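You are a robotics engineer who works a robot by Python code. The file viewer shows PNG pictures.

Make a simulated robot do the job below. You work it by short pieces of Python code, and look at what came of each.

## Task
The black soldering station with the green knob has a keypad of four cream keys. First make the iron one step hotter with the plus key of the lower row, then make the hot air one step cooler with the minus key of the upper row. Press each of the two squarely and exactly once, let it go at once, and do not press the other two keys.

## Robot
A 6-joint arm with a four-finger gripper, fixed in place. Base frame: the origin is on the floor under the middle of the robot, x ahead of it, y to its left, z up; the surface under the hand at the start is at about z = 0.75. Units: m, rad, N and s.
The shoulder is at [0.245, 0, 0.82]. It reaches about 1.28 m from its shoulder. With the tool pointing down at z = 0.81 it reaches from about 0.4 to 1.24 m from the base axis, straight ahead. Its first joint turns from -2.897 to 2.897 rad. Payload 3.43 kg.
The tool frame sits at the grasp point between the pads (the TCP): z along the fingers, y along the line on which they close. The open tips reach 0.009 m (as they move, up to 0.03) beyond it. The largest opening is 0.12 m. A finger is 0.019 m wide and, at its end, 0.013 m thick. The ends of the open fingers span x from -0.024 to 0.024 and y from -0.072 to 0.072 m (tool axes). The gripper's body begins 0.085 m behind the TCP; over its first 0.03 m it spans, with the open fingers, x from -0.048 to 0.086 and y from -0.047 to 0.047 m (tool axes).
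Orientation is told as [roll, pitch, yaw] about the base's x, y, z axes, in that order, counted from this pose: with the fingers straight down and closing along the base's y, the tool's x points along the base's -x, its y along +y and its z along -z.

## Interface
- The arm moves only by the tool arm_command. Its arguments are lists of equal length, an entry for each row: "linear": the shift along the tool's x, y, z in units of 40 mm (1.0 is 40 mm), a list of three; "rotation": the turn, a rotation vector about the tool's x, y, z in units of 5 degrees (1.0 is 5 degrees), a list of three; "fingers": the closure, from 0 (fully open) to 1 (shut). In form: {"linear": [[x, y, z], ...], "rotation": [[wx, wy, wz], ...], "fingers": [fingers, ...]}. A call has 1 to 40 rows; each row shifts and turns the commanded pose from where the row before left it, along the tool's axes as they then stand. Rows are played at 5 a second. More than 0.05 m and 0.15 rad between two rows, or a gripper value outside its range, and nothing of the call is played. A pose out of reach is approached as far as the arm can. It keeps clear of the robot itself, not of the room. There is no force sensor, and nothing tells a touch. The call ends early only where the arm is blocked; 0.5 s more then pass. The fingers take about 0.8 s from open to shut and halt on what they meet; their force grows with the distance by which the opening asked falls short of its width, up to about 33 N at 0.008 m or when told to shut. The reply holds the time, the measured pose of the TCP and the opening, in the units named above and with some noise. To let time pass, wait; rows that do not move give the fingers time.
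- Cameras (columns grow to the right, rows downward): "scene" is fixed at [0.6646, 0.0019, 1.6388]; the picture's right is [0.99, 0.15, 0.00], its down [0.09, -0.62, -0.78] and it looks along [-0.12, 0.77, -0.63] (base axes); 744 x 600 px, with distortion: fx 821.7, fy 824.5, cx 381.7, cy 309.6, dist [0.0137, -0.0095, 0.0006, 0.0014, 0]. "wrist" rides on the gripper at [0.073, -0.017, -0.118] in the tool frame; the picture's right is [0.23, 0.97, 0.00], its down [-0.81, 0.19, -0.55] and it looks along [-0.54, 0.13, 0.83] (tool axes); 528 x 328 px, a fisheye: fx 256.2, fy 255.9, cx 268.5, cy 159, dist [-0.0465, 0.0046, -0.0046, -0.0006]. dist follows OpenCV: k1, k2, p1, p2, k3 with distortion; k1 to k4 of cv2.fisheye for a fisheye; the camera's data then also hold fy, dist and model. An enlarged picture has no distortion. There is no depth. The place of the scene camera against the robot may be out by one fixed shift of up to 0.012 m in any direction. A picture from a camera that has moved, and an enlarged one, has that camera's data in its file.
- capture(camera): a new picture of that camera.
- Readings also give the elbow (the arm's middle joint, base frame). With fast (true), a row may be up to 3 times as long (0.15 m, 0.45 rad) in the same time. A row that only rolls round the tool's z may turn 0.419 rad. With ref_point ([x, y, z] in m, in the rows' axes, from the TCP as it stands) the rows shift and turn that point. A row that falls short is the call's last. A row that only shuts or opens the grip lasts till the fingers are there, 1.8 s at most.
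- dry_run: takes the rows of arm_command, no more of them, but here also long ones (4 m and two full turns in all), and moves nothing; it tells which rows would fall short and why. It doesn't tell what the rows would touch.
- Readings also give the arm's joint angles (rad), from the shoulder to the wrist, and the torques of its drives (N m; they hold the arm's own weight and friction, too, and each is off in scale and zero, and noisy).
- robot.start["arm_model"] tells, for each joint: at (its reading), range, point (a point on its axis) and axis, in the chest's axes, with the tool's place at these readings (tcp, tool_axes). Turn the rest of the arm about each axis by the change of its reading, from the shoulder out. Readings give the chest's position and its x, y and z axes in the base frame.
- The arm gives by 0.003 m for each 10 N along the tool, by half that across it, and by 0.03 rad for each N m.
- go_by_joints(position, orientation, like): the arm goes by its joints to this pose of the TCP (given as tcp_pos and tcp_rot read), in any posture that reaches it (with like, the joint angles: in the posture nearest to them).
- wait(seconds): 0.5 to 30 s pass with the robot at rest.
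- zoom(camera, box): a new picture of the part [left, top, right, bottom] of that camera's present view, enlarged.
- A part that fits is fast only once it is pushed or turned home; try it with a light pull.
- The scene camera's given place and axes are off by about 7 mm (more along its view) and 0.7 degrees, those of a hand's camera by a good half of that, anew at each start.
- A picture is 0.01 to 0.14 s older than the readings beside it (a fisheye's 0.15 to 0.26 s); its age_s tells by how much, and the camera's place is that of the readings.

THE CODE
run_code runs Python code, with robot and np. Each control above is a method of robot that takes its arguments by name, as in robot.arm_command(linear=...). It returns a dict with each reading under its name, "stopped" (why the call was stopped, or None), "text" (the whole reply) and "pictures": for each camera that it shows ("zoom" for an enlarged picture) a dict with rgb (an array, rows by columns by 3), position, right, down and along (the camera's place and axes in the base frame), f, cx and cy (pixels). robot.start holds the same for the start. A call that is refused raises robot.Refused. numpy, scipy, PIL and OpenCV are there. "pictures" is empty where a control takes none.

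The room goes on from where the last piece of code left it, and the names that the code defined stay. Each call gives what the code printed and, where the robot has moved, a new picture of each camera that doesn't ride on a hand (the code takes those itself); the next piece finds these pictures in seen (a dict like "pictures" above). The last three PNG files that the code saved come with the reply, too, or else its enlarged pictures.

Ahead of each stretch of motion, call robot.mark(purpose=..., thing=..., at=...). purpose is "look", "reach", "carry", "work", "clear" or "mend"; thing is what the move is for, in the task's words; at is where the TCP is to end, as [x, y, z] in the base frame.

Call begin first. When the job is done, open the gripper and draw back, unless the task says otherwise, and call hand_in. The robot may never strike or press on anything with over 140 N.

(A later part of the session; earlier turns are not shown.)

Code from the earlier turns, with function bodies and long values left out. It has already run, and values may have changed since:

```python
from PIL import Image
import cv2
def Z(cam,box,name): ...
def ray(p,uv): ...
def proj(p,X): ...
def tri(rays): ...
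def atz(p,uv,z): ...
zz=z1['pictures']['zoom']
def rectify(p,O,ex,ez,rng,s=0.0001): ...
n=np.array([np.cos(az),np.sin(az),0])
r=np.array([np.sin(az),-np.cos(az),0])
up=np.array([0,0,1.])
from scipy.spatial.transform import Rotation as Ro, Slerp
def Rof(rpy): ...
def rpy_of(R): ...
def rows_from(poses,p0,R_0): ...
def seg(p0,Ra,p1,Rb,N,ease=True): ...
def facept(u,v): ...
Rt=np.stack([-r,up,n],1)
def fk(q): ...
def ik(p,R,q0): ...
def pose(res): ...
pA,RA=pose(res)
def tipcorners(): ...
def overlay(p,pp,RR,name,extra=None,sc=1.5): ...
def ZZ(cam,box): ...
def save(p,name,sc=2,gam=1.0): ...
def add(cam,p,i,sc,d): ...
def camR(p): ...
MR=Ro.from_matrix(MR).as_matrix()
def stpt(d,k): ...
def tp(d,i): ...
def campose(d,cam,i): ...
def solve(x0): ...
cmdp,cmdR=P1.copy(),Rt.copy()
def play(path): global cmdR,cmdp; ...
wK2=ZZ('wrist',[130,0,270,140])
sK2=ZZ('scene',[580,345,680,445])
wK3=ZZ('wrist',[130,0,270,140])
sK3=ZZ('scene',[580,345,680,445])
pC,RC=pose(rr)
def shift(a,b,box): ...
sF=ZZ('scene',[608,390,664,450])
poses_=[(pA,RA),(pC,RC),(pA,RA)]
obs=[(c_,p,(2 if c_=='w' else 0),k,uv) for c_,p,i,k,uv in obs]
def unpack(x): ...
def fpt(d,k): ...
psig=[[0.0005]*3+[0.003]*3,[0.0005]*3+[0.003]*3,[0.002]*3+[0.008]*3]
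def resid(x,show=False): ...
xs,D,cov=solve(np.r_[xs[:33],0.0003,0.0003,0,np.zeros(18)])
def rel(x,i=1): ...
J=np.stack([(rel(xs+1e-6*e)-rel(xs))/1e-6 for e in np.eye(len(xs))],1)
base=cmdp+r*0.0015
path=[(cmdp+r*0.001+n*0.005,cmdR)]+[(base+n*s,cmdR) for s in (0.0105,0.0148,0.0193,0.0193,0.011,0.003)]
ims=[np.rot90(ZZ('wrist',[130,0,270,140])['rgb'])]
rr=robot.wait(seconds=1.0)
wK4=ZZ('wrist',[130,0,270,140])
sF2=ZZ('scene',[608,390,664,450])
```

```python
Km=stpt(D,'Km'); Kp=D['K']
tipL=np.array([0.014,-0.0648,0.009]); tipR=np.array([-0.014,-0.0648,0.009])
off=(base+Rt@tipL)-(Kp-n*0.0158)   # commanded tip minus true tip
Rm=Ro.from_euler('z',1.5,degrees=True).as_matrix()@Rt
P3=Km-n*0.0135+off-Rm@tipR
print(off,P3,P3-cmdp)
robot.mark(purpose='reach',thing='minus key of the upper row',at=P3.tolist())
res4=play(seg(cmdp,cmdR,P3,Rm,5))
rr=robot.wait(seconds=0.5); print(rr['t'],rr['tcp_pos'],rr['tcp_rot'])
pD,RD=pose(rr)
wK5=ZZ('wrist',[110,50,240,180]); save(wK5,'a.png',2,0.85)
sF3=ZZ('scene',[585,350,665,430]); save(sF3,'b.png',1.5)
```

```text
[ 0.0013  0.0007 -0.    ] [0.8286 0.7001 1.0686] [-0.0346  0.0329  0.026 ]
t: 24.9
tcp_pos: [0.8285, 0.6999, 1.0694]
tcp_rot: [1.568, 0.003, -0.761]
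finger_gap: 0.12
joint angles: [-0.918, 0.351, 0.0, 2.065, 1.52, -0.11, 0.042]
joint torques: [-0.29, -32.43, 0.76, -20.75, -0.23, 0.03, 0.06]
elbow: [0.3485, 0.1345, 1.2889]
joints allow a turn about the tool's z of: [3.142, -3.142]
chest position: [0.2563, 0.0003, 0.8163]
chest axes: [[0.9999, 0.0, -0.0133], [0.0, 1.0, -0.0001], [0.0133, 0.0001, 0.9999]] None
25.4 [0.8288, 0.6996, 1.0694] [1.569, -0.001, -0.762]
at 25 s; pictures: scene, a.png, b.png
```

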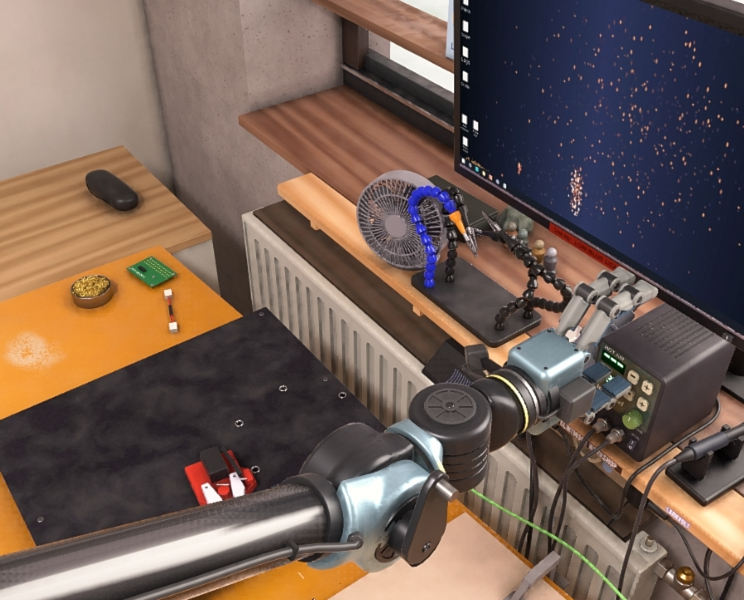

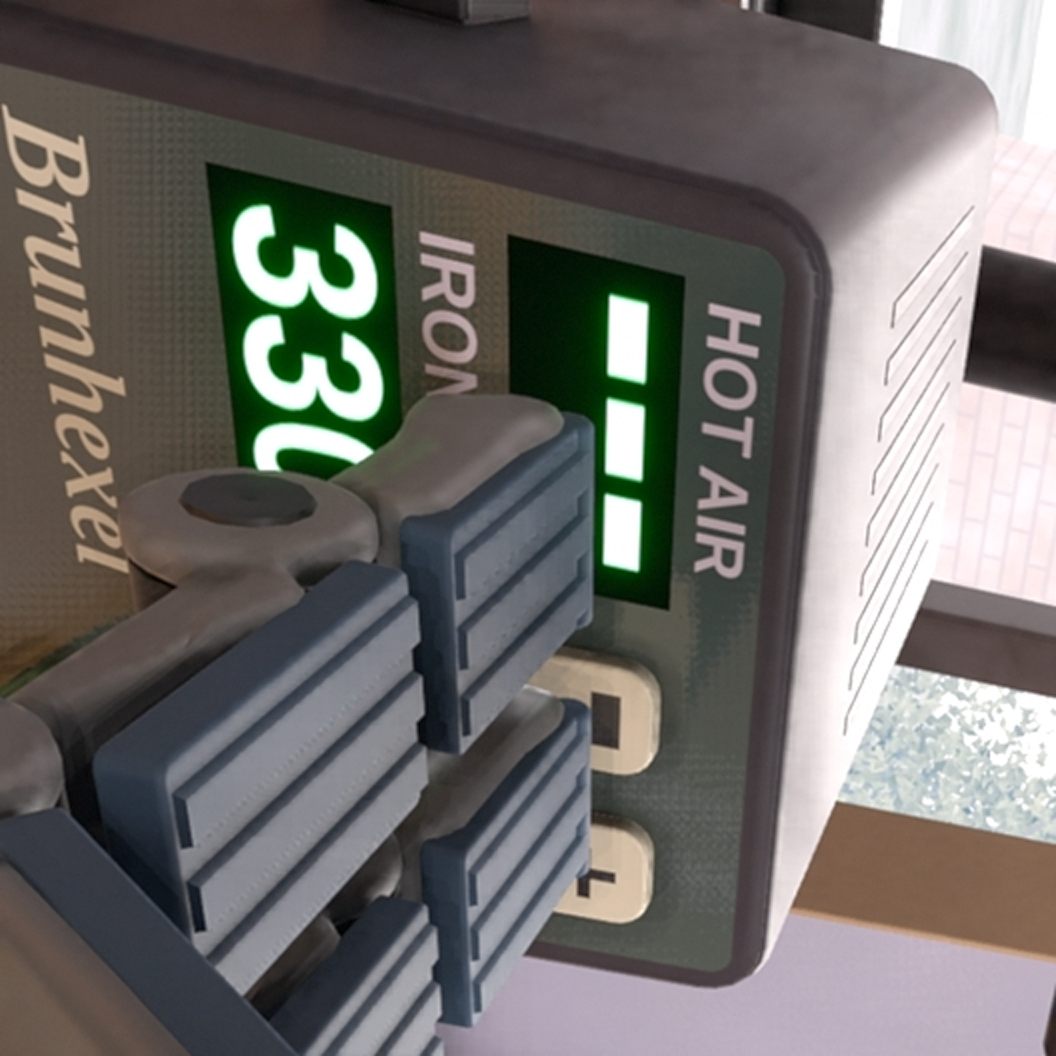

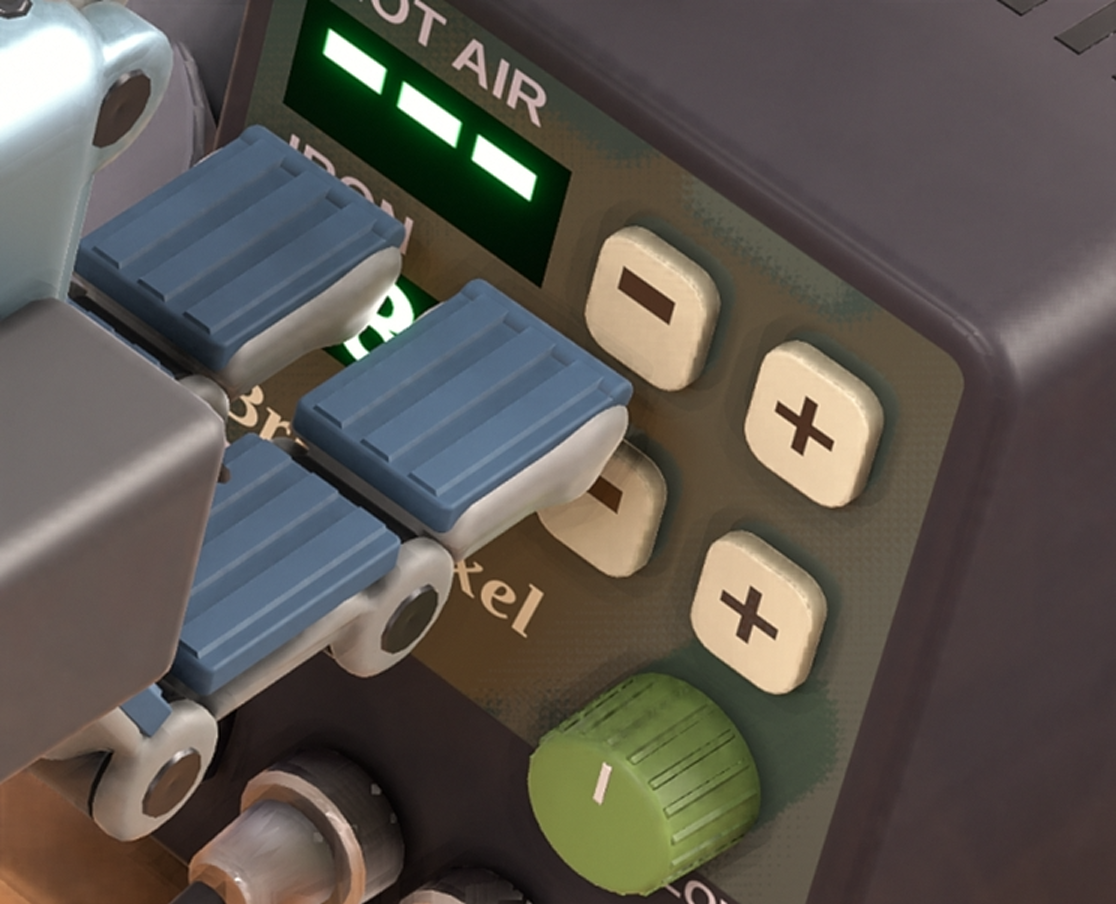

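```python
poses_.append((pD,RD)); psig.append([0.0005]*3+[0.003]*3)
add('w',wK5,3,2,{'iBL':(205,162),'iTL':(391,207),'aBL':(508,235),'aTL':(685,277),'aTR':(669,610),'um':(605,720),'up':(583,881),
 'rib,-1,1,1':(460,578),'rib,-1,1,0':(463,648),'rib,-1,1,-1':(466,716),'rib,-1,-1,1':(474,888),'rib,-1,-1,0':(476,945),'rib,-1,-1,-1':(478,998),'tip,-1,1,1':(594,417),'tip,-1,1,-1':(593,622),'tip,-1,-1,1':(590,703),'tip,-1,-1,-1':(590,870)})
add('s',sF3,3,1.5,{'aTR':(571,172),'aBR':(543,288),'aBL':(284,103),'um':(647,295),'up':(804,426),'lp':(749,614),'knob':(602,783),
 'rib,-1,1,1':(104,259),'rib,-1,1,0':(150,294),'rib,-1,1,-1':(197,328),'rib,-1,-1,1':(326,420),'rib,-1,-1,0':(373,453),'rib,-1,-1,-1':(421,487),
 'grv,-1,1,0.5':(289,167),'grv,-1,1,-0.5':(335,198),'grv,-1,-1,0.5':(514,322),'grv,-1,-1,-0.5':(562,355),'tip,-1,-1,1':(476,276),'tip,-1,-1,-1':(637,385)})
xs,D,cov=solve(np.r_[xs,np.zeros(6)])
_=resid(xs,True)
pp,RR=tp(D,3); e=stpt(D,'Km')-(pp+RR@tipR); print('minus key from tip: right,up,ahead',e@r,e@up,e@n, 'first press gap',rel(xs))
print('tip-cmd', (pp+RR@tipR)-(cmdp+cmdR@tipR))
```

```text
rms 0.7712288501777367
st [0.009  0.006  0.0028]
sr [-0.0019 -0.0026 -0.0038]
wt [ 0.0014  0.0003 -0.0042]
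wr [-0.0021  0.0062 -0.0033]
K [0.8683 0.6917 0.9778]
az 0.7832596460085274
g [ 0.0201  0.0261 -0.067  -0.0331 -0.0086  0.0073  0.0019  0.0028 -0.0041
 -0.0205  0.0112]
f [ 0.014   0.0059 -0.0176  0.0064  0.06    0.0097  0.0007  0.     -0.    ]
pe [[ 0.0006 -0.0001  0.0003  0.0018 -0.0001 -0.0039]
 [ 0.0004  0.0004  0.0001 -0.0012  0.0007 -0.004 ]
 [ 0.0004 -0.0007  0.0011  0.0009  0.0015 -0.0012]
 [-0.0011 -0.0003 -0.0004  0.0057 -0.0019  0.0038]]
az 44.8774719791995 sd K [0.0004 0.0004 0.0004 0.0031]
w 2 rib,1,-1,1 [0.08 0.42]
w 2 tip,1,1,1 [ 0.24 -0.29]
s 0 tip,-1,-1,-1 [-0.11 -0.27]
w 1 rib,-1,1,-1 [-0.09 -0.44]
w 1 tip,-1,1,1 [ 0.08 -0.34]
w 3 um [-0.05  0.34]
w 3 up [ 0.03 -0.51]
s 3 tip,-1,-1,-1 [-0.27 -0.07]
minus key from tip: right,up,ahead 0.00038024033526385173 -0.00034163080395610557 0.01378901591664589 first press gap [-0.0015 -0.0002  0.0159]
tip-cmd [-0.0008 -0.0005  0.0004]
at 25 s; pictures: none, as the robot has not moved
```

```python
base=cmdp+r*0.0003-up*0.0003
path=[(base+n*s,cmdR) for s in (0.004,0.0085,0.0128,0.0173,0.0173,0.009,-0.002)]
robot.mark(purpose='work',thing='minus key of the upper row',at=(base+n*0.0173).tolist())
res5=play(path)
s5=ZZ('scene',[585,335,685,435]); w5=ZZ('wrist',[110,50,240,180])
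save(s5,'a.png',1.2); Image.fromarray(np.rot90(w5['rgb'])).save('b.png')
```

```text
t: 27.1
tcp_pos: [0.8281, 0.6972, 1.0669]
tcp_rot: [1.569, -0.001, -0.762]
finger_gap: 0.12
joint angles: [-0.916, 0.347, 0.0, 2.072, 1.511, -0.106, 0.051]
joint torques: [-0.26, -32.09, 0.73, -21.0, -0.32, -0.14, 0.09]
elbow: [0.3455, 0.1338, 1.2877]
joints allow a turn about the tool's z of: [3.142, -3.142]
chest position: [0.2563, 0.0003, 0.8163]
chest axes: [[0.9999, 0.0, -0.0133], [0.0, 1.0, -0.0001], [0.0133, 0.0001, 0.9999]] None
at 27 s; pictures: scene, a.png, b.png
```

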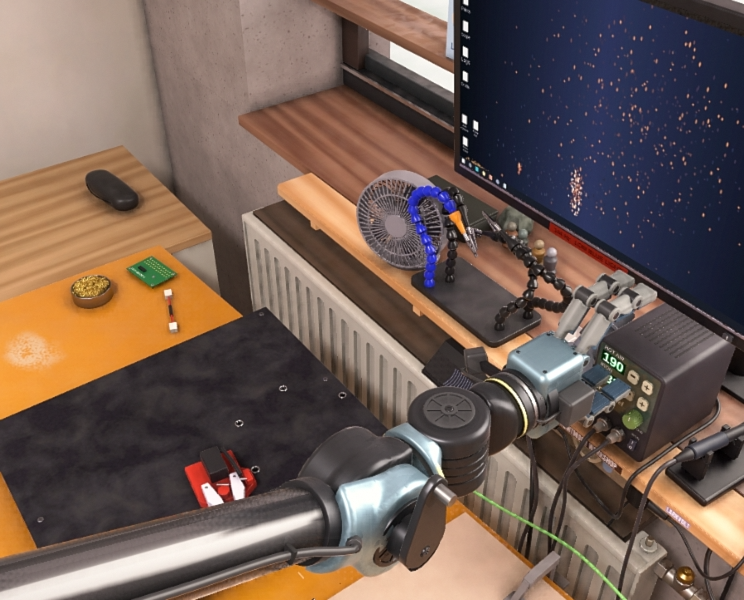

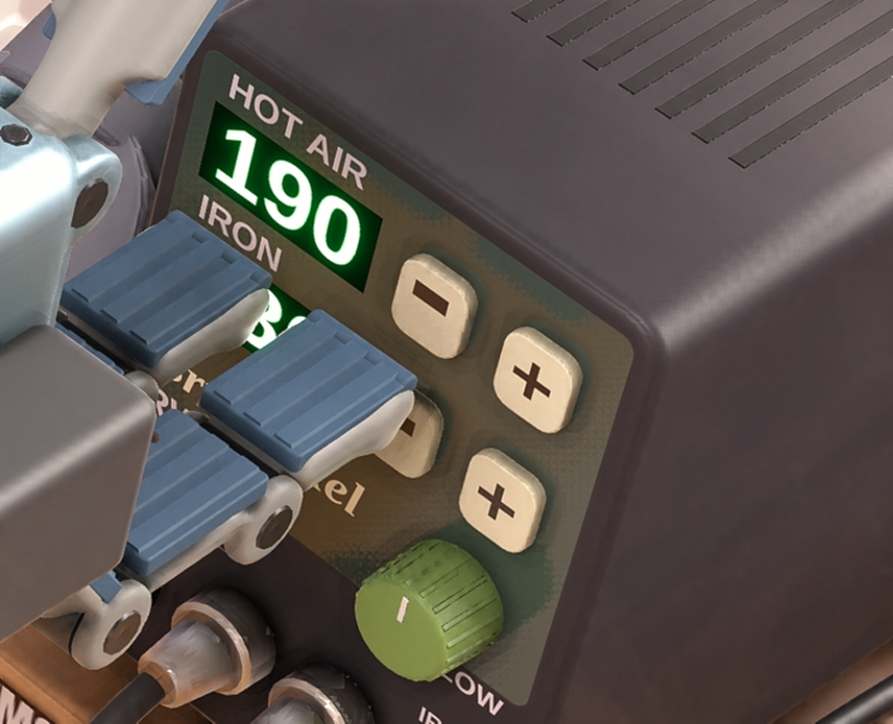

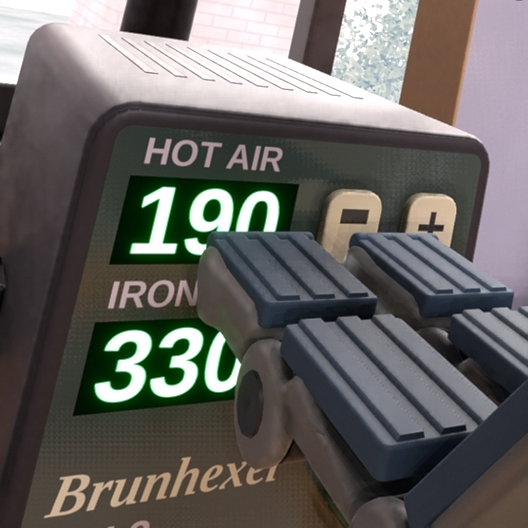

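```python
P4=cmdp-n*0.14
robot.mark(purpose='clear',thing='soldering station',at=P4.tolist())
res6=play(seg(cmdp,cmdR,P4,cmdR,6))
s6=ZZ('scene',[560,300,740,480]); save(s6,'a.png',1.2)
print('station shift px',shift(zz['rgb'],s6['rgb'],(290,60,560,420)))
```

```text
t: 28.8
tcp_pos: [0.729, 0.598, 1.0689]
tcp_rot: [1.569, 0.0, -0.761]
finger_gap: 0.12
joint angles: [-0.949, 0.096, 0.0, 2.143, 1.517, -0.141, 0.044]
joint torques: [-0.47, -22.79, 0.84, -20.32, -0.3, -0.18, 0.06]
elbow: [0.2737, 0.0373, 1.316]
joints allow a turn about the tool's z of: [2.967, -2.967]
chest position: [0.2563, 0.0003, 0.8164]
chest axes: [[0.9999, 0.0, -0.0133], [0.0, 1.0, 0.0], [0.0133, 0.0, 0.9999]] None
station shift px (array([0.0971, 0.0143], dtype=float32), 0.9980212094682112)
at 29 s; pictures: scene, a.png
```

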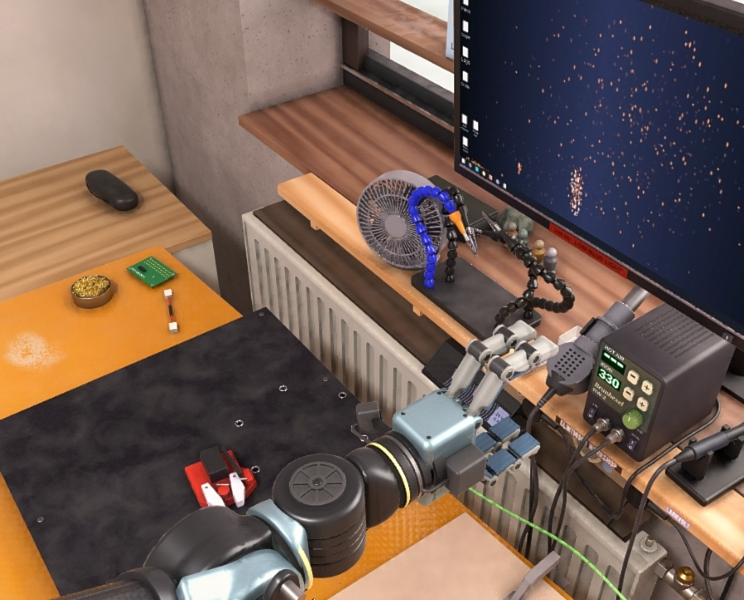

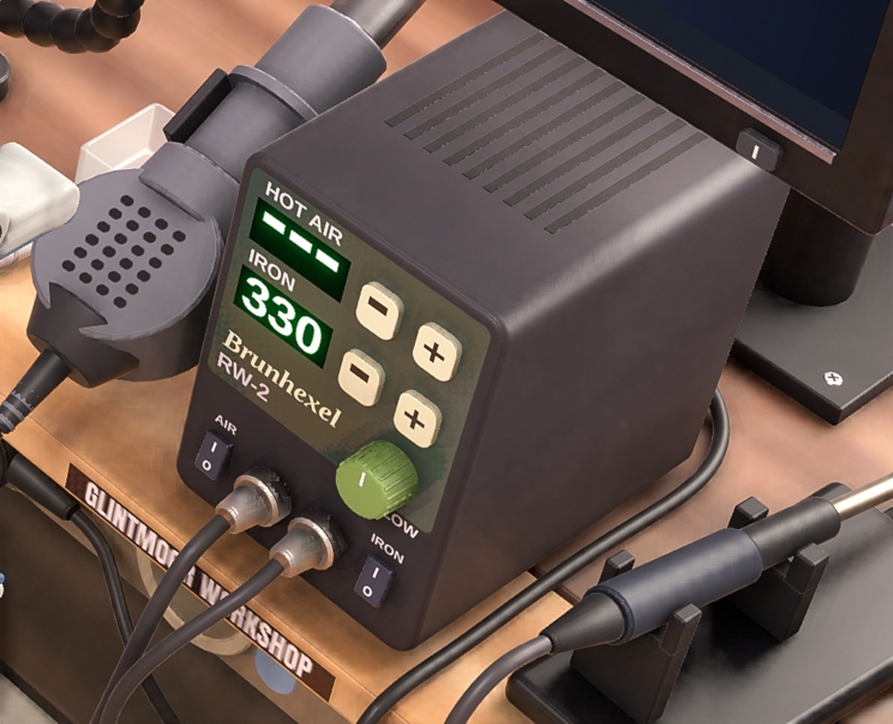

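Request:
hand_in()

```text
Handed in.
```

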